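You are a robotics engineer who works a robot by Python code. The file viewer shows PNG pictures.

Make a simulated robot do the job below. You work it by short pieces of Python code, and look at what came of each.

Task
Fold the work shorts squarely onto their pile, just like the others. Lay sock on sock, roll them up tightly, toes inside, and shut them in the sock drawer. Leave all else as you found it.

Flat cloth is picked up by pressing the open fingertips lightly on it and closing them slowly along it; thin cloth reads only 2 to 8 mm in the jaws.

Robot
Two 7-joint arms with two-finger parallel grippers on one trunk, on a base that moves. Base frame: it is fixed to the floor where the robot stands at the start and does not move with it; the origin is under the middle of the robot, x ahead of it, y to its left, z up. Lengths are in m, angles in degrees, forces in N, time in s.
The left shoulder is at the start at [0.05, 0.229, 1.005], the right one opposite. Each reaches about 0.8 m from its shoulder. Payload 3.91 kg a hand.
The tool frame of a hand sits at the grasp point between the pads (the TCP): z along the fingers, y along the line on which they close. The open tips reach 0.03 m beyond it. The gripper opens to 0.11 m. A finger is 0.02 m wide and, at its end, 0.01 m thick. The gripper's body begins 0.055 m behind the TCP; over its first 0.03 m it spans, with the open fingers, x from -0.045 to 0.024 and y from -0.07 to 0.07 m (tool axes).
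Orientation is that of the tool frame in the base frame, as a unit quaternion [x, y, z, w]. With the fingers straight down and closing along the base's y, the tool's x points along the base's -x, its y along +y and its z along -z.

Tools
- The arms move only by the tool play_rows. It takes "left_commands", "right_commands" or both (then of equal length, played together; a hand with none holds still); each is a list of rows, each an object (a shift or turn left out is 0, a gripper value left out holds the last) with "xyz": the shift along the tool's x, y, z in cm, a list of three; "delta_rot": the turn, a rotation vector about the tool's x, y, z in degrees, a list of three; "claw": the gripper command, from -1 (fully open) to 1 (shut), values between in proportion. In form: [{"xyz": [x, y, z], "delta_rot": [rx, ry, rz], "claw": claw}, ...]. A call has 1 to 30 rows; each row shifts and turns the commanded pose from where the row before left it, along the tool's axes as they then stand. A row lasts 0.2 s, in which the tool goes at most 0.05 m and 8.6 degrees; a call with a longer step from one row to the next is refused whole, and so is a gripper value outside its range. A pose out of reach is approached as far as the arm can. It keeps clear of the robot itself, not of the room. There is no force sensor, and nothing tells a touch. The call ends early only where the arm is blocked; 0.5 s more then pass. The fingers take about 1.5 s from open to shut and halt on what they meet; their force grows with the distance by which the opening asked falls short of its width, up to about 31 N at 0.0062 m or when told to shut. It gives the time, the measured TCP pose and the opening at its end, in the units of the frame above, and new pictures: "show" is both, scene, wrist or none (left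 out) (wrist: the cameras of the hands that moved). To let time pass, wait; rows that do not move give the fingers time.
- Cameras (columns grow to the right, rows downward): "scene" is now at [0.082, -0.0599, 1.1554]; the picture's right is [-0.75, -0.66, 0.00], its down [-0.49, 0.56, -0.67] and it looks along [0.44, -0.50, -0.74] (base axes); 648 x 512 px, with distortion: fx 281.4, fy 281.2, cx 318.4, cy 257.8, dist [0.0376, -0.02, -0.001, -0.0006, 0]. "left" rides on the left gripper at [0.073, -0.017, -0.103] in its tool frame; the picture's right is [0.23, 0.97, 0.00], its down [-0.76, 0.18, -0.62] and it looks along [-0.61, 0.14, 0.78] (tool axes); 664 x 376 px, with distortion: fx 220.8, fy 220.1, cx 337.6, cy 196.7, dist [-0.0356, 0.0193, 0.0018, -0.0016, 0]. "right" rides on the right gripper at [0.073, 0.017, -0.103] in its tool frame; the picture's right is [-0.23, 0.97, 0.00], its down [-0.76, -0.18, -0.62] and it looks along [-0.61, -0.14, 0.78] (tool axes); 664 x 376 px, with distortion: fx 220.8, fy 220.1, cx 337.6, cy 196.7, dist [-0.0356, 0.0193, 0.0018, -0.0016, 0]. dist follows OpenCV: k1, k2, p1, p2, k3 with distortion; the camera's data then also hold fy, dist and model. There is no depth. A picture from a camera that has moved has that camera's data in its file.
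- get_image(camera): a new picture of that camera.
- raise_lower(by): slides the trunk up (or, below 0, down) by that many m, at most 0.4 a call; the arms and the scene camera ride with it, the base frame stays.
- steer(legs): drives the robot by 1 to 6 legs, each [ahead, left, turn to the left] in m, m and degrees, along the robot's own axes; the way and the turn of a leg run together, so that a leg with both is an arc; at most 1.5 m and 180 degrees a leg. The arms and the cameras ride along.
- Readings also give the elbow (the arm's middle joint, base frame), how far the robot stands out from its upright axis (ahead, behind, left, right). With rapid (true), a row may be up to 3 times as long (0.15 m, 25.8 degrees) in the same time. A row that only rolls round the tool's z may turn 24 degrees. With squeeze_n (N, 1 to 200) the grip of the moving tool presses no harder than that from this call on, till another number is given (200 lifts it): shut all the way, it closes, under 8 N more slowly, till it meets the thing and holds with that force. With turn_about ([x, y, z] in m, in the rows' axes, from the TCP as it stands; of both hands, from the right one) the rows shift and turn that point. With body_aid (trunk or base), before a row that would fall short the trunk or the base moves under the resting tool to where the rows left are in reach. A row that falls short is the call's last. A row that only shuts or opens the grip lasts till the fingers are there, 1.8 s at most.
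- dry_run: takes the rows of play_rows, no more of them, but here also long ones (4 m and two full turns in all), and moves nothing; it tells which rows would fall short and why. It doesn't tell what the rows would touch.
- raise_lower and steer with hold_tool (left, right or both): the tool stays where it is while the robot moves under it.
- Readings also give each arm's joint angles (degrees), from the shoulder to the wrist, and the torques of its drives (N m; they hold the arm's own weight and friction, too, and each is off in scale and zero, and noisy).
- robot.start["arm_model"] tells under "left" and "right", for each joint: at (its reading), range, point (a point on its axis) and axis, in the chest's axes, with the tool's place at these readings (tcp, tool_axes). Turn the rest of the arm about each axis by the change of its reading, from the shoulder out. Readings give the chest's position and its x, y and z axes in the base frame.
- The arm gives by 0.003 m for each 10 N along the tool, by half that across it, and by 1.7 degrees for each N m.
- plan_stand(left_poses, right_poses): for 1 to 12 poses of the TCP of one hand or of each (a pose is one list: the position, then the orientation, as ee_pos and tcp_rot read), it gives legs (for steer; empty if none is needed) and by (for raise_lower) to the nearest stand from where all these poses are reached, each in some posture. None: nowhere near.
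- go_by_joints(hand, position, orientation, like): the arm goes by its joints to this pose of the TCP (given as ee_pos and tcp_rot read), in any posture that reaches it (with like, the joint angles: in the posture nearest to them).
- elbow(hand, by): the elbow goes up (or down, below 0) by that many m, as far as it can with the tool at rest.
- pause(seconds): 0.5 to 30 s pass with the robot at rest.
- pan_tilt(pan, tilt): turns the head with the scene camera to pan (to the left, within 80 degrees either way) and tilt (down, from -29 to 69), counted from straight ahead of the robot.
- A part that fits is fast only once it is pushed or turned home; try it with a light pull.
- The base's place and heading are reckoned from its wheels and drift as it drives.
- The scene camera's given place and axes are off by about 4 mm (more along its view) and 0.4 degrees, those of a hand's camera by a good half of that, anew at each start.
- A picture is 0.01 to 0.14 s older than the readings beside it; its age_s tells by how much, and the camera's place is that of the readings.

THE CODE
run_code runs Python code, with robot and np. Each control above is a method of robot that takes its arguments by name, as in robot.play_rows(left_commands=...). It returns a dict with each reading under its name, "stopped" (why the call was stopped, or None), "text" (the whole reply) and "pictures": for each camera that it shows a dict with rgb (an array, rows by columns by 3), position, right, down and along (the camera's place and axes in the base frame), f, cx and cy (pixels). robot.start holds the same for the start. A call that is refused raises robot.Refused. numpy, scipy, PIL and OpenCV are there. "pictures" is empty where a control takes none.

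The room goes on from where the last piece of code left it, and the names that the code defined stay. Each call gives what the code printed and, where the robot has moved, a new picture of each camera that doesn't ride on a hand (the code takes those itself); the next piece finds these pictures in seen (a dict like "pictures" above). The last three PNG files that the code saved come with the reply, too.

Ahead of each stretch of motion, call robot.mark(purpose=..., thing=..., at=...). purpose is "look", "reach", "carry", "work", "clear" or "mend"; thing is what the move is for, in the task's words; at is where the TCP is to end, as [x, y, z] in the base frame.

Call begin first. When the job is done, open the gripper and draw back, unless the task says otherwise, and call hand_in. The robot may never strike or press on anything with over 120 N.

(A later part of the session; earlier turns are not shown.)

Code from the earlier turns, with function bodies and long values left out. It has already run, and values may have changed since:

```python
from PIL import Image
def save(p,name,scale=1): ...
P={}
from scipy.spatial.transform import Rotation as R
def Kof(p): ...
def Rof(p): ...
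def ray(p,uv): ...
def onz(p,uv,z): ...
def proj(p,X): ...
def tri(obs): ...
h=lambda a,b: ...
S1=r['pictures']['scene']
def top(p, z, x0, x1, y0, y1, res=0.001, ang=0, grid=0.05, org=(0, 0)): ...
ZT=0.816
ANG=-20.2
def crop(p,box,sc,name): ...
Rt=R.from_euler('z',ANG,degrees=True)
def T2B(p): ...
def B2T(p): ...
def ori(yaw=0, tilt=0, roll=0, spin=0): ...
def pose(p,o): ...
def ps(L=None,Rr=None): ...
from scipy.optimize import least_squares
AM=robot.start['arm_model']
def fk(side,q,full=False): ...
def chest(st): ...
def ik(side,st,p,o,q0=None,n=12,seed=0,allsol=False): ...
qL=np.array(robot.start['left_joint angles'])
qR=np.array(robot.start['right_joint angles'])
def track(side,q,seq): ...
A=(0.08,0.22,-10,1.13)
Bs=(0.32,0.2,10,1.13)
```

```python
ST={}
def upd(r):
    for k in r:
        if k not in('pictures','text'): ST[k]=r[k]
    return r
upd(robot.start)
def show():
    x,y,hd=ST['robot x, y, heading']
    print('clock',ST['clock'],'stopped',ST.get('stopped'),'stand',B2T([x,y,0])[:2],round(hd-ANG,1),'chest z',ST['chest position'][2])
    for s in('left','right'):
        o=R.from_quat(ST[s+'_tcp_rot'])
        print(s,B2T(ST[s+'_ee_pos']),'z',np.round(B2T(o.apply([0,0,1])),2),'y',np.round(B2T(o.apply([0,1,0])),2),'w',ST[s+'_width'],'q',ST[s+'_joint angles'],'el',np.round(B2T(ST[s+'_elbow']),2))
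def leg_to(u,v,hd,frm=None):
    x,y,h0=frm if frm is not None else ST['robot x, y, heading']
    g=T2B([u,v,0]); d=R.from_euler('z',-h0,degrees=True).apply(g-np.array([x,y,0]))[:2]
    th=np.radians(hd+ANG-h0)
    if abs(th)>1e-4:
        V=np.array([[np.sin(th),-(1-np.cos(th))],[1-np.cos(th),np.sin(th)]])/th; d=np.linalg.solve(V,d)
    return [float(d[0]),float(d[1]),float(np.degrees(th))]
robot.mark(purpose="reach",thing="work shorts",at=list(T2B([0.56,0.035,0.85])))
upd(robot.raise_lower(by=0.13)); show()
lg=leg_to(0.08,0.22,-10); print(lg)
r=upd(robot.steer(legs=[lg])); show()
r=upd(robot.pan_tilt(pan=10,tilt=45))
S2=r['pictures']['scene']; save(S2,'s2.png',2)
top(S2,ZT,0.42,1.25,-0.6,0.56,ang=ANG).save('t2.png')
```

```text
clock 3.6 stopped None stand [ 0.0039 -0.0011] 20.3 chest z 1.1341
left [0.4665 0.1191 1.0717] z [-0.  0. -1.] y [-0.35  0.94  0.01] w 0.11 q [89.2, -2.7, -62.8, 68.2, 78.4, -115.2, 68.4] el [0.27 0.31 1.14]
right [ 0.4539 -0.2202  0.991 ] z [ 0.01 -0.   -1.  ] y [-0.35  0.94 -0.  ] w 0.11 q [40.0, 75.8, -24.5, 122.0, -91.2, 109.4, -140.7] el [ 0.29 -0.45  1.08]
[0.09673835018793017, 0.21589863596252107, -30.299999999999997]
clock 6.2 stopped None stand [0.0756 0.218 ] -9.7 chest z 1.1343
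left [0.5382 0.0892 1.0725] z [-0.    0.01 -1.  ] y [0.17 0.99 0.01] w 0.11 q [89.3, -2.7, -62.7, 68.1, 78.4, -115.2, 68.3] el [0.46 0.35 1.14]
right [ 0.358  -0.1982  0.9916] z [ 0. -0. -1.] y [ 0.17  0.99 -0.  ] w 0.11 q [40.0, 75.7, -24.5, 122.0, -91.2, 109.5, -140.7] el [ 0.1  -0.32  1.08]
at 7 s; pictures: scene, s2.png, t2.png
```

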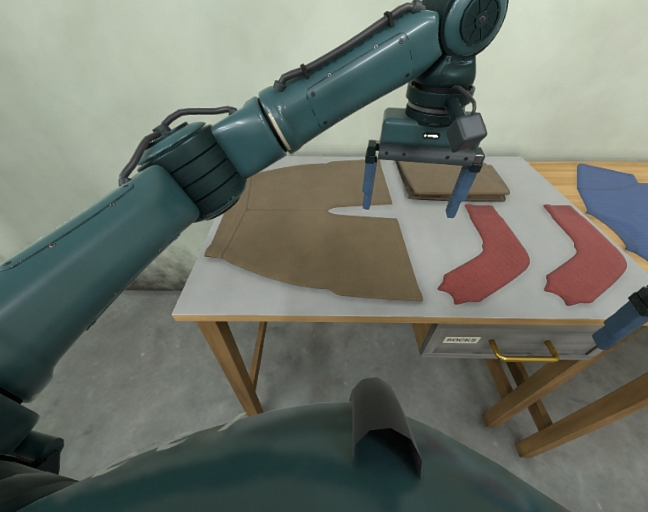

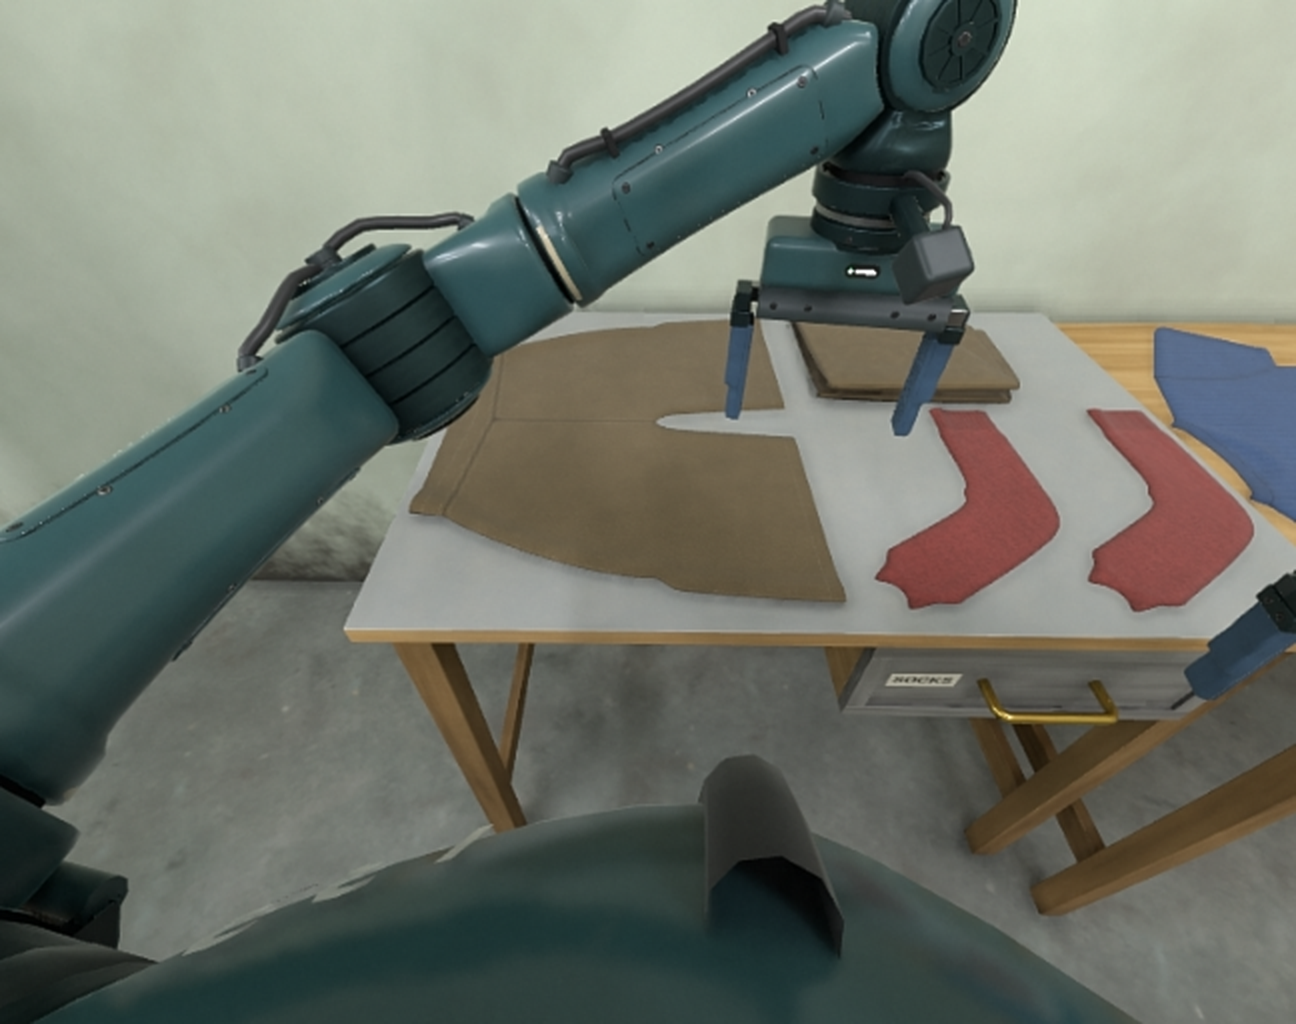

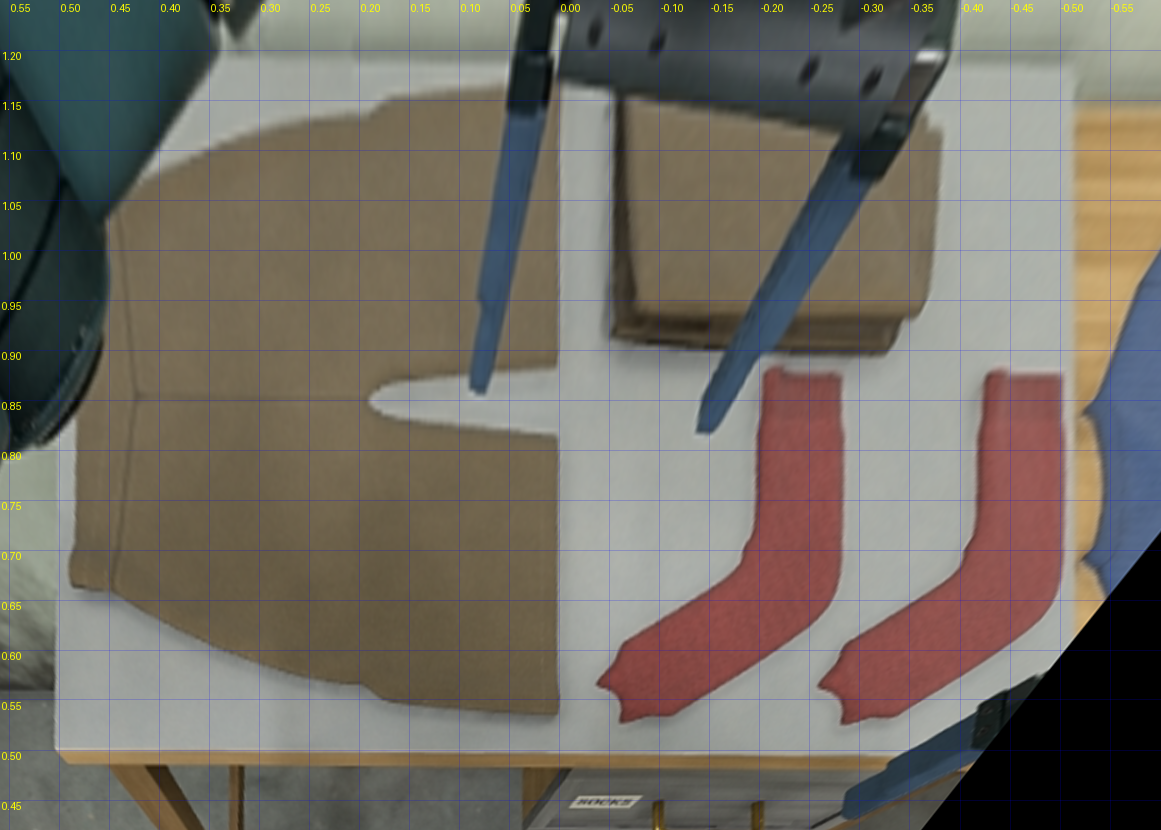

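```python
from scipy.interpolate import PchipInterpolator, CubicSpline
from scipy.spatial.transform import Slerp, RotationSpline
CMD={}
def sync(sides=('left','right')):
    for s in sides:
        w=CMD[s][2] if s in CMD else ST[s+'_width']
        CMD[s]=[B2T(ST[s+'_ee_pos']),R.from_quat(ST[s+'_tcp_rot']),w]
sync()
def claw(w): return float(np.clip(1-2*w/0.11,-1,1))
def dense(side,wps,start=None):
    c=start or CMD[side]; Ps=[np.array(c[0],float)];Os=[c[1]];Ws=[c[2]]
    for w in wps:
        Ps.append(np.array(w[0],float) if w[0] is not None else Ps[-1]); Os.append(w[1] if len(w)>1 and w[1] is not None else Os[-1]); Ws.append(w[2] if len(w)>2 and w[2] is not None else Ws[-1])
    return np.array(Ps),R.concatenate(Os),np.array(Ws)
def plan(paths,vmax=0.04,wmax=7.5,gmax=0.014,nmin=1,ease=True,linear=False,starts=None):
    # paths: side -> equally many waypoints (pos in table axes, rot, width); gives side -> list of poses, one a row
    D={s:dense(s,w,(starts or {}).get(s)) for s,w in paths.items()}
    seg=np.max([np.max([np.linalg.norm(np.diff(P_,axis=0),axis=1)/vmax,np.degrees((O[:-1].inv()*O[1:]).magnitude())/wmax,np.abs(np.diff(W))/gmax],axis=0) for P_,O,W in D.values()],axis=0)+1e-3
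    t=np.r_[0,np.cumsum(seg)]; n=max(nmin,int(np.ceil(t[-1])))
    while True:
        w=np.ones(n)
        if ease and n>=4: w[0]=w[-1]=0.45; w[1]=w[-2]=0.85
        tt=np.clip(np.cumsum(w)/w.sum()*t[-1],0,t[-1]); out={}; ok=True
        for s,(P_,O,W) in D.items():
            p=(np.array([np.interp(tt,t,P_[:,k]) for k in range(3)]).T if (linear or len(t)<3) else PchipInterpolator(t,P_)(tt)); o=Slerp(t,O)(tt); g=np.interp(tt,t,W)
            out[s]=[(p[i],o[i],g[i]) for i in range(n)]
            pp=np.r_[[P_[0]],p]; oo=R.concatenate([O[0]]+[o[i] for i in range(n)])
            if np.linalg.norm(np.diff(pp,axis=0),axis=1).max()>min(0.049,vmax*1.25) or np.degrees((oo[:-1].inv()*oo[1:]).magnitude()).max()>min(8.5,wmax*1.25): ok=False
        if ok: return out
        n+=1
def torows(side,seq,start=None):
    p0,o0,_=start or CMD[side]; rows=[]
    for p,o,g in seq:
        rows.append({'xyz':[float(x) for x in o0.inv().apply(T2B(p)-T2B(p0))*100],'delta_rot':[float(x) for x in np.degrees((o0.inv()*o).as_rotvec())],'claw':claw(g)}); p0,o0=p,o
    return rows
def dry(pl):
    out=[]
    for s in pl:
        k=max(1,int(np.ceil(len(pl[s])/30))); seq=pl[s][::-1][::k][::-1]
        out.append(robot.dry_run(**{s+'_commands':torows(s,seq)})['text'])
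    return out
def play(pl,showp=None,quiet=False,**kw):
    n=len(next(iter(pl.values()))); r=None
    for a in range(0,n,30):
        args={s+'_commands':torows(s,pl[s][a:a+30]) for s in pl}
        if showp and a+30>=n: args['show']=showp
        r=upd(robot.play_rows(**args,**kw))
        for s in pl: CMD[s]=list(pl[s][a:a+30][-1])
        if r['stopped']:
            print('STOPPED',r['stopped']); sync(tuple(pl)); break
    if not quiet:
        show()
        for s in pl: print(s,'off mm',np.round((B2T(ST[s+'_ee_pos'])-CMD[s][0])*1000,1),'deg %.1f'%np.degrees((R.from_quat(ST[s+'_tcp_rot']).inv()*CMD[s][1]).magnitude()),'tq',ST[s+'_joint torques'])
    return r
def pic(c): return robot.get_image(camera=c)['pictures'][c]
pl=plan({'left':[([0.62,0.33,1.02],ori(spin=-50),0.08),([0.688,0.462,0.895],ori(spin=-90),0.05)],
         'right':[([0.48,-0.06,0.97],ori(spin=-50),0.08),([0.566,0.035,0.895],ori(spin=-90),0.05)]})
print(len(pl['left']),dry(pl))
```

```text
12 ['every row is in reach', 'right hand would fall short: row 9, 10, 11, 12 (row 9: the arm would meet the other arm; short by 0.019 m and 5.0 degrees; the last pose is in reach with the trunk moved by 0.1 m; with body_aid the robot looks for a place from which the rows are in reach)']
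at 7 s; pictures: scene
```

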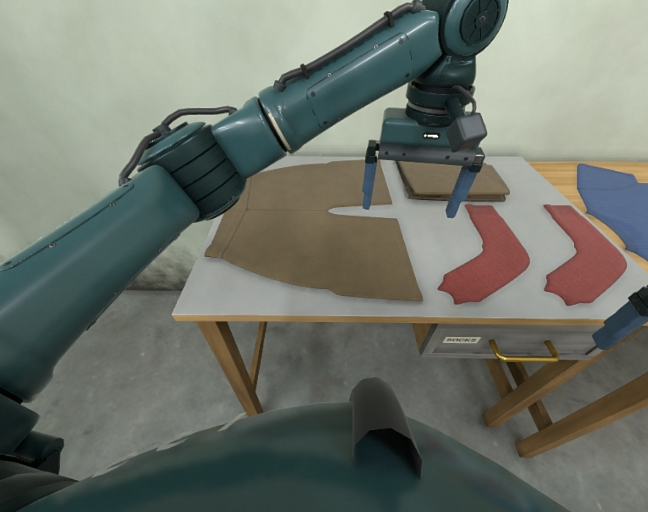

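```python
def dry(pl):
    n=len(next(iter(pl.values()))); k=max(1,int(np.ceil(n/30)))
    return robot.dry_run(**{s+'_commands':torows(s,pl[s][::-1][::k][::-1]) for s in pl})['text']
t=dry(pl); print(t)
if 'every row' in t:
    robot.mark(purpose="reach",thing="work shorts",at=list(T2B([0.566,0.035,0.895])))
    r=play(pl,'both')
    L3,R3,S3=[r['pictures'][c] for c in('left','right','scene')]
    save(L3,'l.png',2);save(R3,'r.png',2);save(S3,'s.png',2)
```

```text
every row is in reach
clock 10.7 stopped None stand [0.0758 0.2183] -9.7 chest z 1.1334
left [0.6886 0.462  0.8952] z [-0. -0. -1.] y [ 1. -0. -0.] w 0.05 q [83.5, 45.9, -88.0, 67.9, 86.9, -86.0, -58.3] el [0.42 0.6  1.11]
right [0.5663 0.0353 0.8949] z [-0. -0. -1.] y [ 1.  0. -0.] w 0.0499 q [73.7, 23.3, -74.5, 82.1, -106.0, 96.7, -44.1] el [ 0.35 -0.17  1.06]
left off mm [ 0.6 -0.   0.2] deg 0.2 tq [18.23, -0.57, 6.57, 1.63, -0.28, 0.07, -0.23]
right off mm [ 0.3  0.3 -0.1] deg 0.3 tq [14.96, 0.99, 5.87, 1.98, 0.0, -0.07, 0.11]
at 11 s; pictures: scene, l.png, r.png, s.png
```

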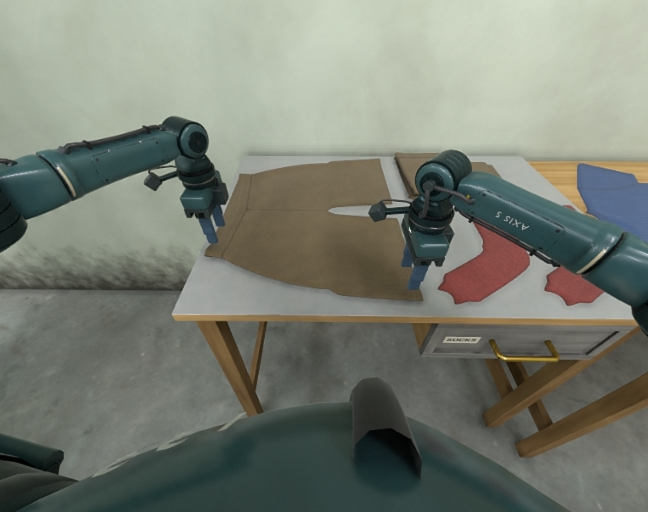

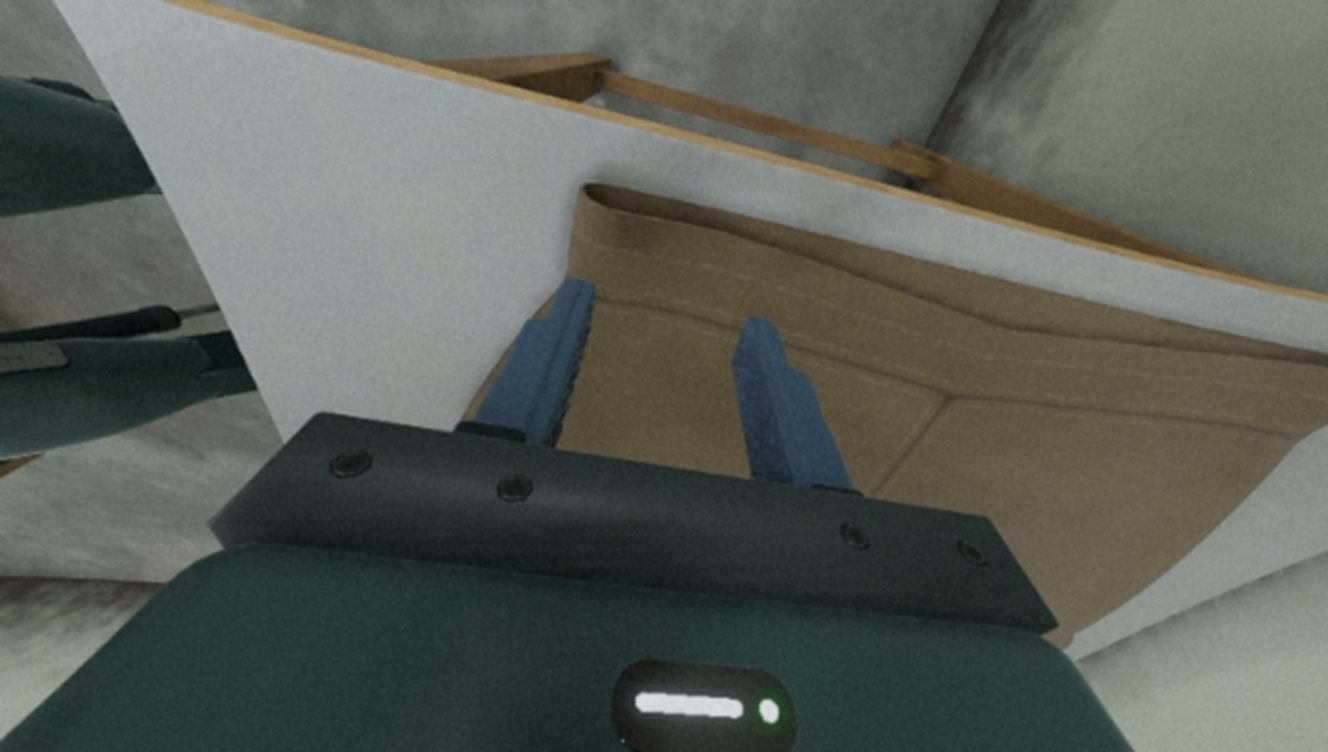

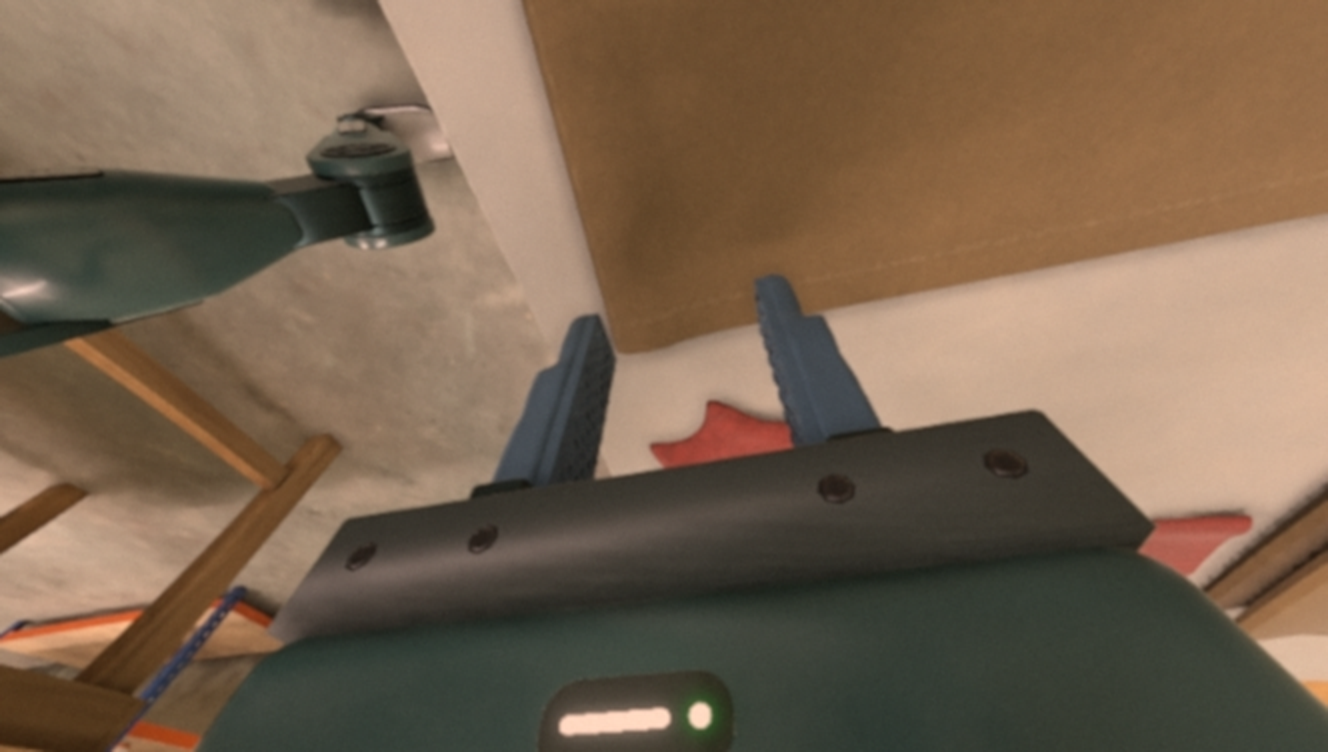

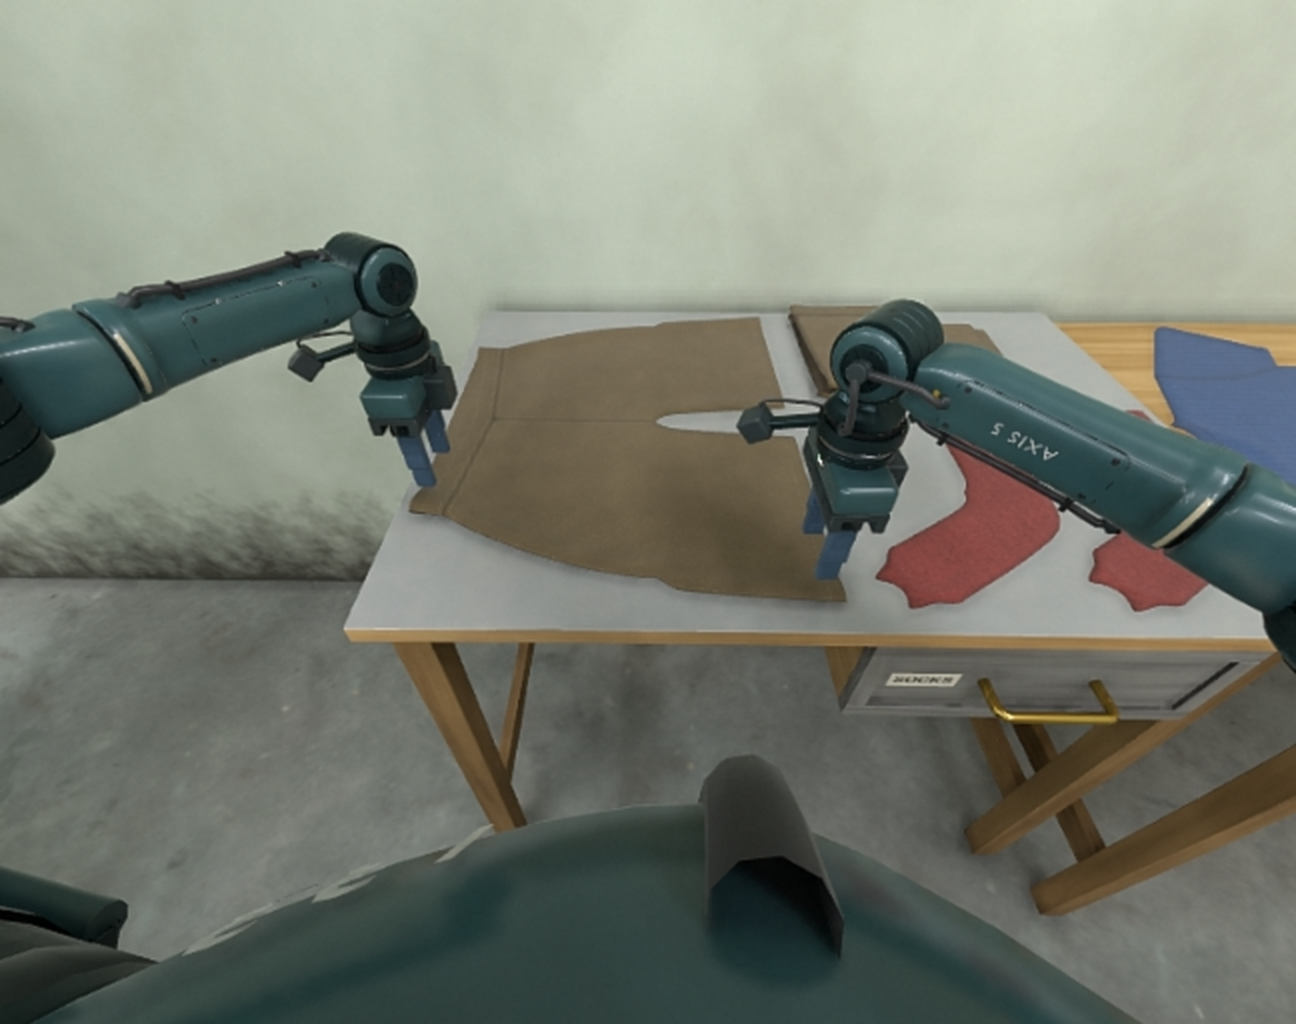

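```python
def triT(obs):
    X,e=tri(obs); return B2T(X),np.round(np.array(e)*1000,1)
print('hem corner',triT([(R3,h(618,352)),(S3,h(846,601))]))
print('sock tip',triT([(R3,h(710,401)),(S3,h(875,577))]))
print('sock tip2',triT([(R3,h(651,446)),(S3,h(912,609))]))
print('waist seam',triT([(L3,h(948,397)),(S3,h(494,420))]))
print('waist corner',triT([(L3,h(586,186)),(S3,h(410,511))]))
for z in (0.81,0.816,0.822):
    print(z,'R edge',B2T(onz(R3,[h(379,3),h(540,330)],z))[:,0],'L front',B2T(onz(L3,[h(56,3),h(280,435)],z))[:,0],'S',B2T(onz(S3,[h(345,627),h(900,635)],z))[:,0],'L side',B2T(onz(L3,[h(170,2),h(1320,302)],z))[:,1],B2T(onz(S3,[h(345,627),h(483,311)],z))[:,1])
a=top(L3,ZT,0.55,0.9,0.3,0.56,res=0.0005,ang=ANG,grid=0.02); b=top(R3,ZT,0.45,0.8,-0.08,0.18,res=0.0005,ang=ANG,grid=0.02)
def hcat(ims):
    W=sum(i.width for i in ims);H=max(i.height for i in ims);o=Image.new('RGB',(W,H));x=0
    for i in ims:o.paste(i,(x,0));x+=i.width
    return o
def vcat(ims):
    W=max(i.width for i in ims);H=sum(i.height for i in ims);o=Image.new('RGB',(W,H));y=0
    for i in ims:o.paste(i,(0,y));y+=i.height
    return o
hcat([a,b]).save('t.png')
# finger tips as the cameras should see them
for s,p in(('left',L3),('right',R3)):
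    o=R.from_quat(ST[s+'_tcp_rot']); print(s,proj(p,[np.array(ST[s+'_ee_pos'])+o.apply([x,y,0.03]) for y in(-.025,.025) for x in (0.01,-0.01)])*2)
```

```text
hem corner (array([0.5319, 0.004 , 0.8221]), array([1.3, 1.3]))
sock tip (array([ 0.5682, -0.038 ,  0.8175]), array([2.5, 2.5]))
sock tip2 (array([ 0.5285, -0.0643,  0.8161]), array([3., 3.]))
waist seam (array([0.8498, 0.4228, 0.8144]), array([1.9, 1.9]))
waist corner (array([0.651 , 0.4852, 0.8265]), array([5., 5.]))
0.81 R edge [0.4945 0.4948] L front [0.4814 0.4813] S [0.5065 0.4995] L side [0.5093 0.5103] [0.5074 0.5078]
0.816 R edge [0.4974 0.4977] L front [0.4875 0.4874] S [0.5025 0.4955] L side [0.5101 0.5111] [0.5037 0.5041]
0.822 R edge [0.5003 0.5006] L front [0.4936 0.4934] S [0.4984 0.4916] L side [0.5109 0.5119] [0.5    0.5004]
left [[608.1529 282.5432]
 [600.3769 334.7891]
 [756.0074 313.9808]
 [737.6247 361.5829]]
right [[591.8625 312.9778]
 [610.5277 360.4187]
 [738.6689 281.5475]
 [746.8268 333.5247]]
at 11 s; pictures: t.png
```

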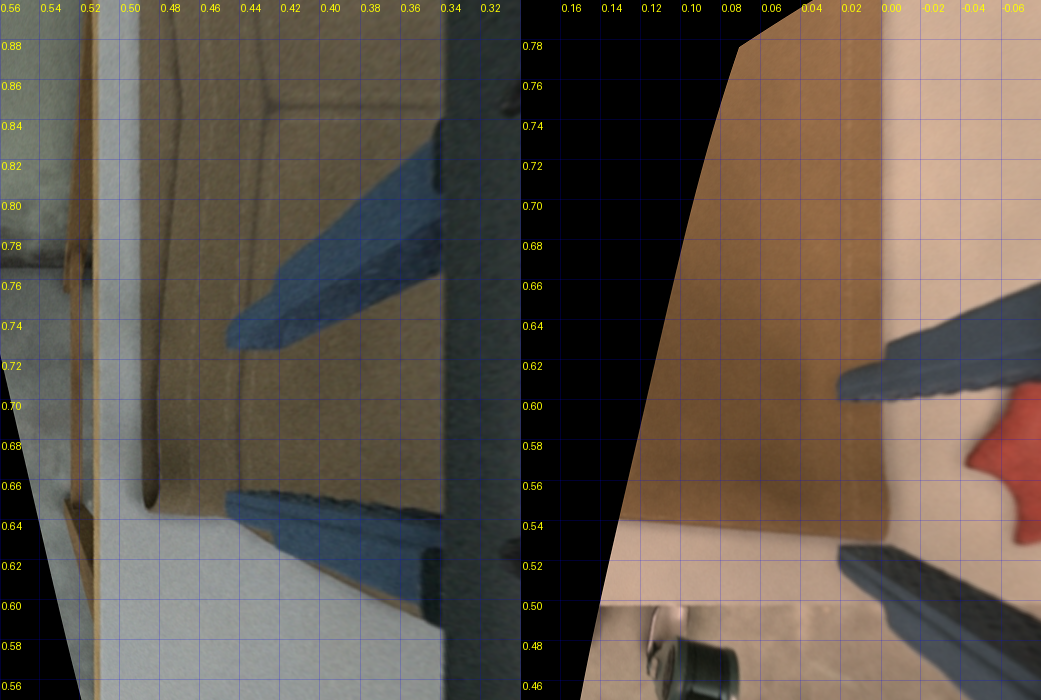

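```python
robot.mark(purpose="reach",thing="work shorts",at=list(T2B([0.553,0.035,0.844])))
def rd(s): return np.array(ST[s+'_joint torques']), B2T(ST[s+'_ee_pos'])
def jac(side,q):
    J=np.zeros((3,7)); p0=fk(side,q)[0]
    for i in range(7):
        d=np.array(q,float); d[i]+=0.01; J[:,i]=(fk(side,d)[0]-p0)/np.radians(0.01)
    return J
pl=plan({'left':[([0.670,0.462,0.862],),([0.670,0.462,0.851],)],'right':[([0.553,0.035,0.862],),([0.553,0.035,0.851],)]},vmax=0.015)
play(pl)
for s in pl: print(s,'Jz',jac(s,ST[s+'_joint angles'])[2])
for z in (0.847,0.844):
    play(plan({'left':[([0.670,0.462,z],)],'right':[([0.553,0.035,z],)]}),quiet=True)
    for s in pl: print(z,s,*rd(s))
L4,R4=pic('left'),pic('right')
vcat([Image.fromarray(p['rgb']).crop((200,60,480,240)).resize((1120,720),Image.BICUBIC) for p in(L4,R4)]).save('w.png')
```

```text
clock 12.0 stopped None stand [0.0757 0.2183] -9.7 chest z 1.134
left [0.6698 0.4618 0.8533] z [ 0.  0. -1.] y [ 1. -0.  0.] w 0.05 q [78.6, 48.0, -88.4, 72.5, 84.7, -81.1, -55.5] el [0.42 0.61 1.09]
right [0.5534 0.0351 0.856 ] z [ 0.01 -0.   -1.  ] y [ 1.   -0.    0.01] w 0.0497 q [69.7, 24.9, -76.6, 84.5, -109.1, 92.4, -42.8] el [ 0.34 -0.17  1.04]
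left off mm [-0.2 -0.2  2.3] deg 0.2 tq [14.09, 0.09, 4.73, 2.1, -0.06, 0.03, -0.26]
right off mm [0.4 0.1 5. ] deg 0.5 tq [9.74, 1.3, 2.45, 1.13, 0.07, -0.32, 0.2]
left Jz [ 0.4954  0.0219  0.2954  0.024  -0.0001  0.0002  0.    ]
right Jz [ 0.4537 -0.0445  0.3001  0.0973 -0.0012 -0.0006  0.    ]
0.847 left [10.73 -0.34  3.74  1.56 -0.02  0.24 -0.37] [0.6699 0.4619 0.8525]
0.847 right [ 7.19  1.27  0.65  0.73  0.26 -0.21  0.18] [0.5531 0.035  0.8556]
0.844 left [ 9.38 -1.46  2.83  1.61  0.01  0.27 -0.31] [0.6698 0.4619 0.8523]
0.844 right [ 4.46  1.01 -0.86 -0.18  0.17 -0.53  0.15] [0.5532 0.0352 0.8554]
at 13 s; pictures: scene, w.png
```

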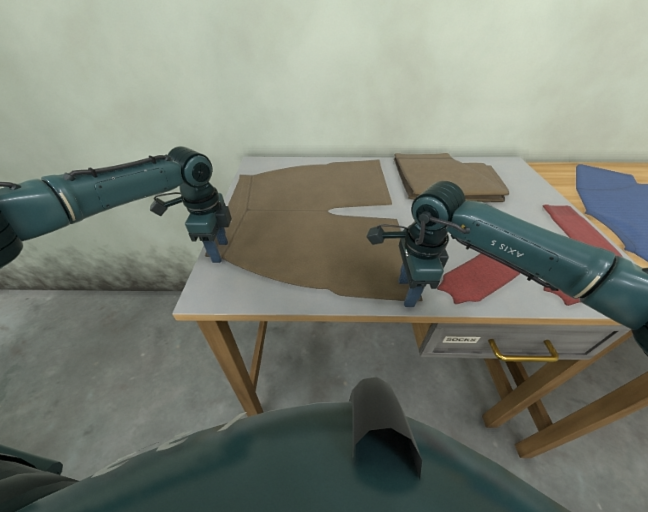

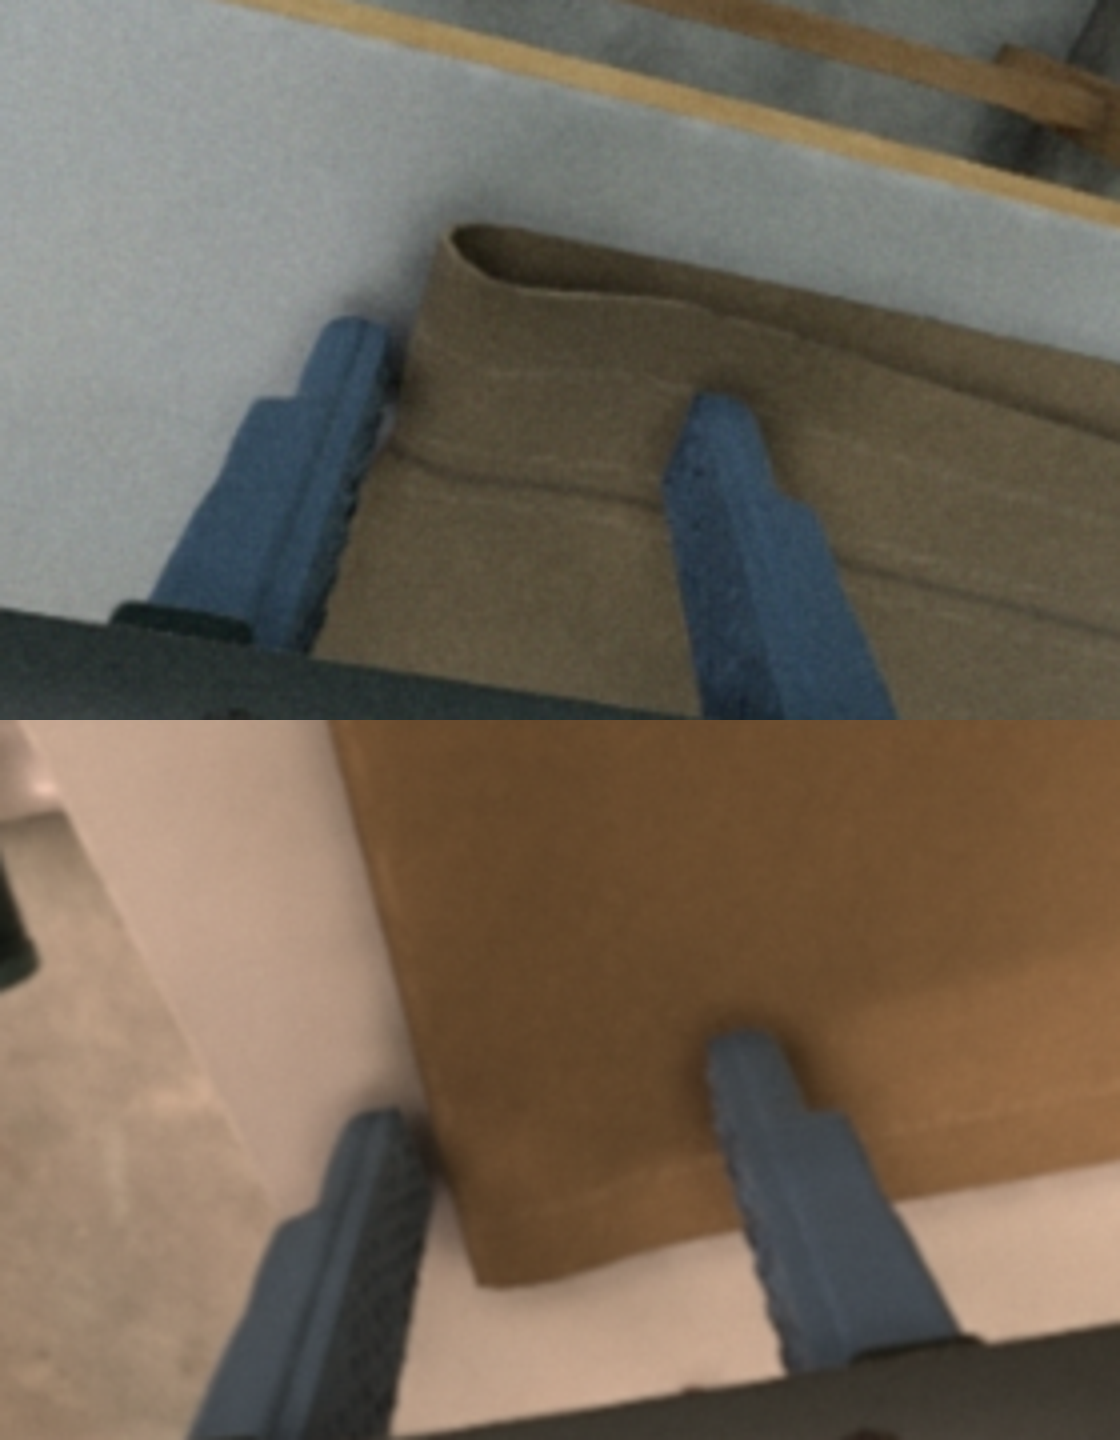

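```python
ZT=0.821
robot.mark(purpose="work",thing="work shorts",at=list(T2B([0.553,0.035,0.851])))
pl=plan({'left':[([0.670,0.462,0.848],None,0.046),(None,None,0.0)],'right':[([0.553,0.035,0.851],None,0.046),(None,None,0.0)]},gmax=0.005,ease=False,linear=True)
for s in pl: pl[s]+= [pl[s][-1]]*2
play(pl)
def wrists(name='w.png',box=(180,50,500,250),sc=3,sides=('left','right')):
    ps_={s:pic(s) for s in sides}
    vcat([Image.fromarray(p['rgb']).crop(box).resize((int((box[2]-box[0])*sc),int((box[3]-box[1])*sc)),Image.BICUBIC) for p in ps_.values()]).save(name); return ps_
W=wrists()
```

```text
clock 21.1 stopped None stand [0.0758 0.2183] -9.7 chest z 1.1336
left [0.6707 0.4602 0.853 ] z [ 0.01 -0.   -1.  ] y [ 1.   -0.    0.01] w 0.0063 q [78.4, 47.9, -88.1, 72.6, 84.5, -80.9, -55.2] el [0.42 0.61 1.09]
right [0.554  0.0352 0.8564] z [ 0.01  0.   -1.  ] y [ 1.   -0.    0.01] w 0.0122 q [69.8, 24.8, -76.6, 84.5, -108.9, 92.3, -42.8] el [ 0.34 -0.17  1.04]
left off mm [ 0.7 -1.8  5. ] deg 0.5 tq [11.5, 1.54, 2.61, 0.08, -0.65, -0.25, -0.37]
right off mm [1.  0.2 5.4] deg 0.6 tq [9.55, 1.83, 2.0, 1.31, 0.44, 0.78, 0.18]
at 21 s; pictures: scene, w.png
```

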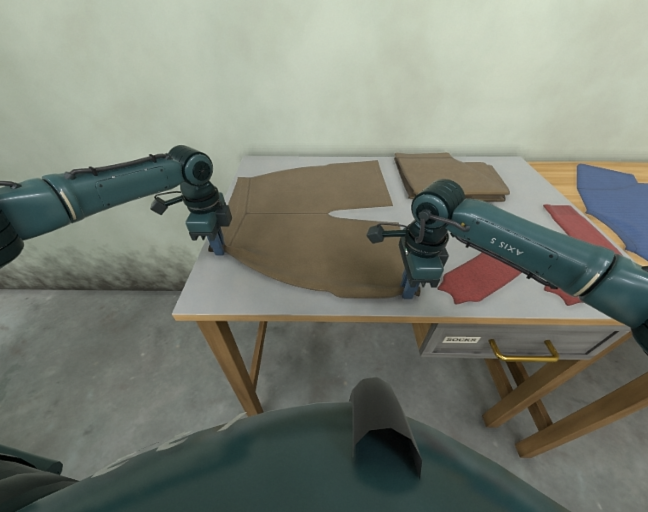

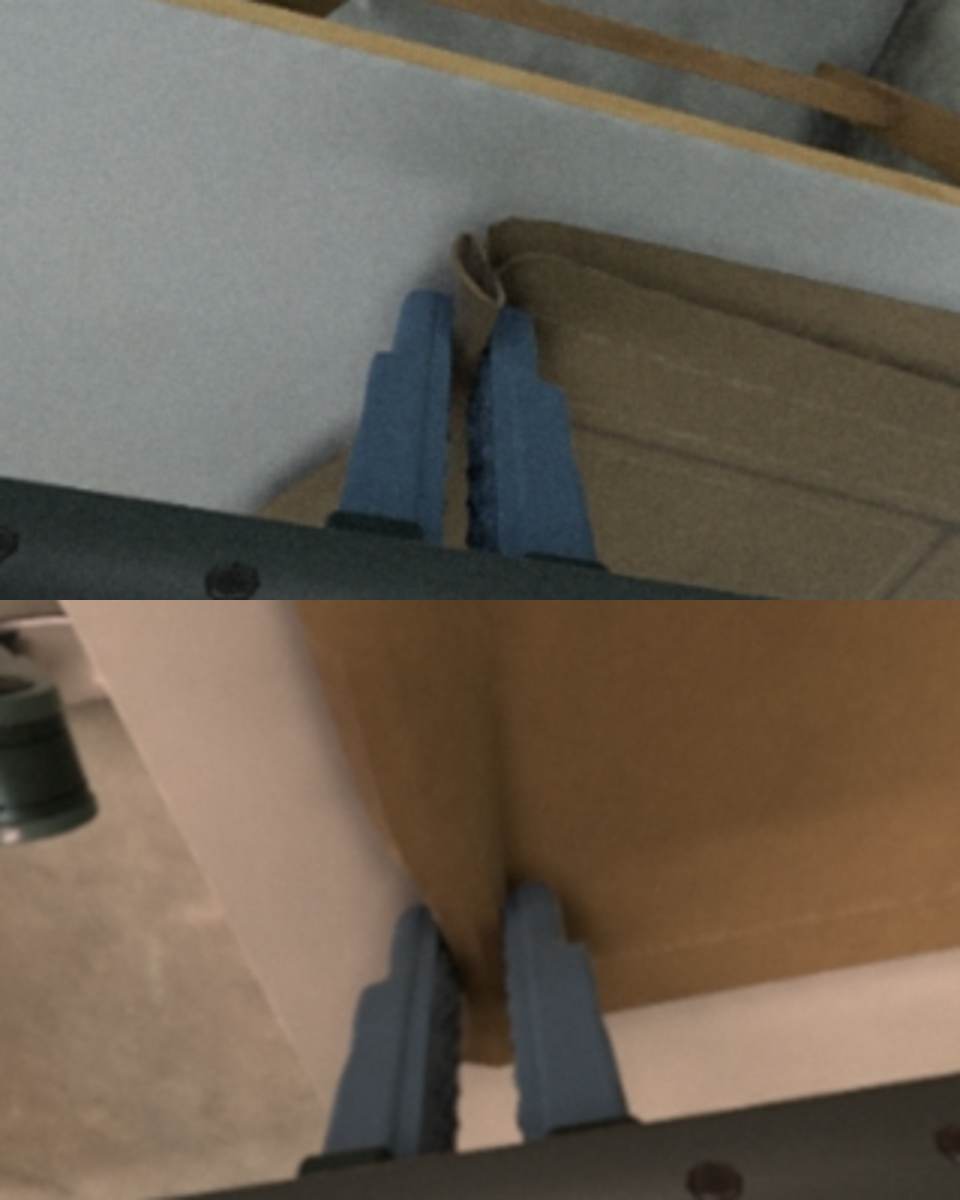

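```python
robot.mark(purpose="work",thing="work shorts",at=list(T2B([0.335,0.035,0.915])))
pl=plan({'left':[([0.655,0.462,0.875],),([0.56,0.462,0.905],),([0.452,0.462,0.915],)],'right':[([0.538,0.035,0.878],),([0.443,0.035,0.905],),([0.335,0.035,0.915],)]},vmax=0.02)
t=dry(pl);print(t)
if 'every row' in t:
    r=play(pl,'both'); S=r['pictures']['scene']
    save(S,'s.png',2); top(S,ZT,0.3,1.2,-0.3,0.56,ang=ANG).save('t.png')
    vcat([Image.fromarray(r['pictures'][c]['rgb']) for c in('left','right')]).resize((996,1128)).save('w.png')
```

```text
every row is in reach
clock 24.0 stopped None stand [0.0758 0.2183] -9.7 chest z 1.1345
left [0.4525 0.4618 0.9148] z [ 0.  0. -1.] y [ 1. -0.  0.] w 0.0047 q [80.0, 78.1, -85.8, 130.7, 84.7, -87.2, -27.5] el [0.3  0.72 1.12]
right [0.3354 0.0348 0.9152] z [-0. -0. -1.] y [ 1. -0. -0.] w 0.0032 q [69.1, 44.8, -75.9, 137.9, -100.7, 100.3, -9.4] el [ 0.27 -0.25  1.06]
left off mm [ 0.5 -0.2 -0.2] deg 0.1 tq [8.58, 0.46, 5.68, 0.6, -0.26, -0.22, -0.45]
right off mm [ 0.4 -0.2  0.2] deg 0.1 tq [9.56, 1.65, 4.09, 1.21, 0.11, 0.45, 0.18]
at 24 s; pictures: scene, s.png, t.png, w.png
```

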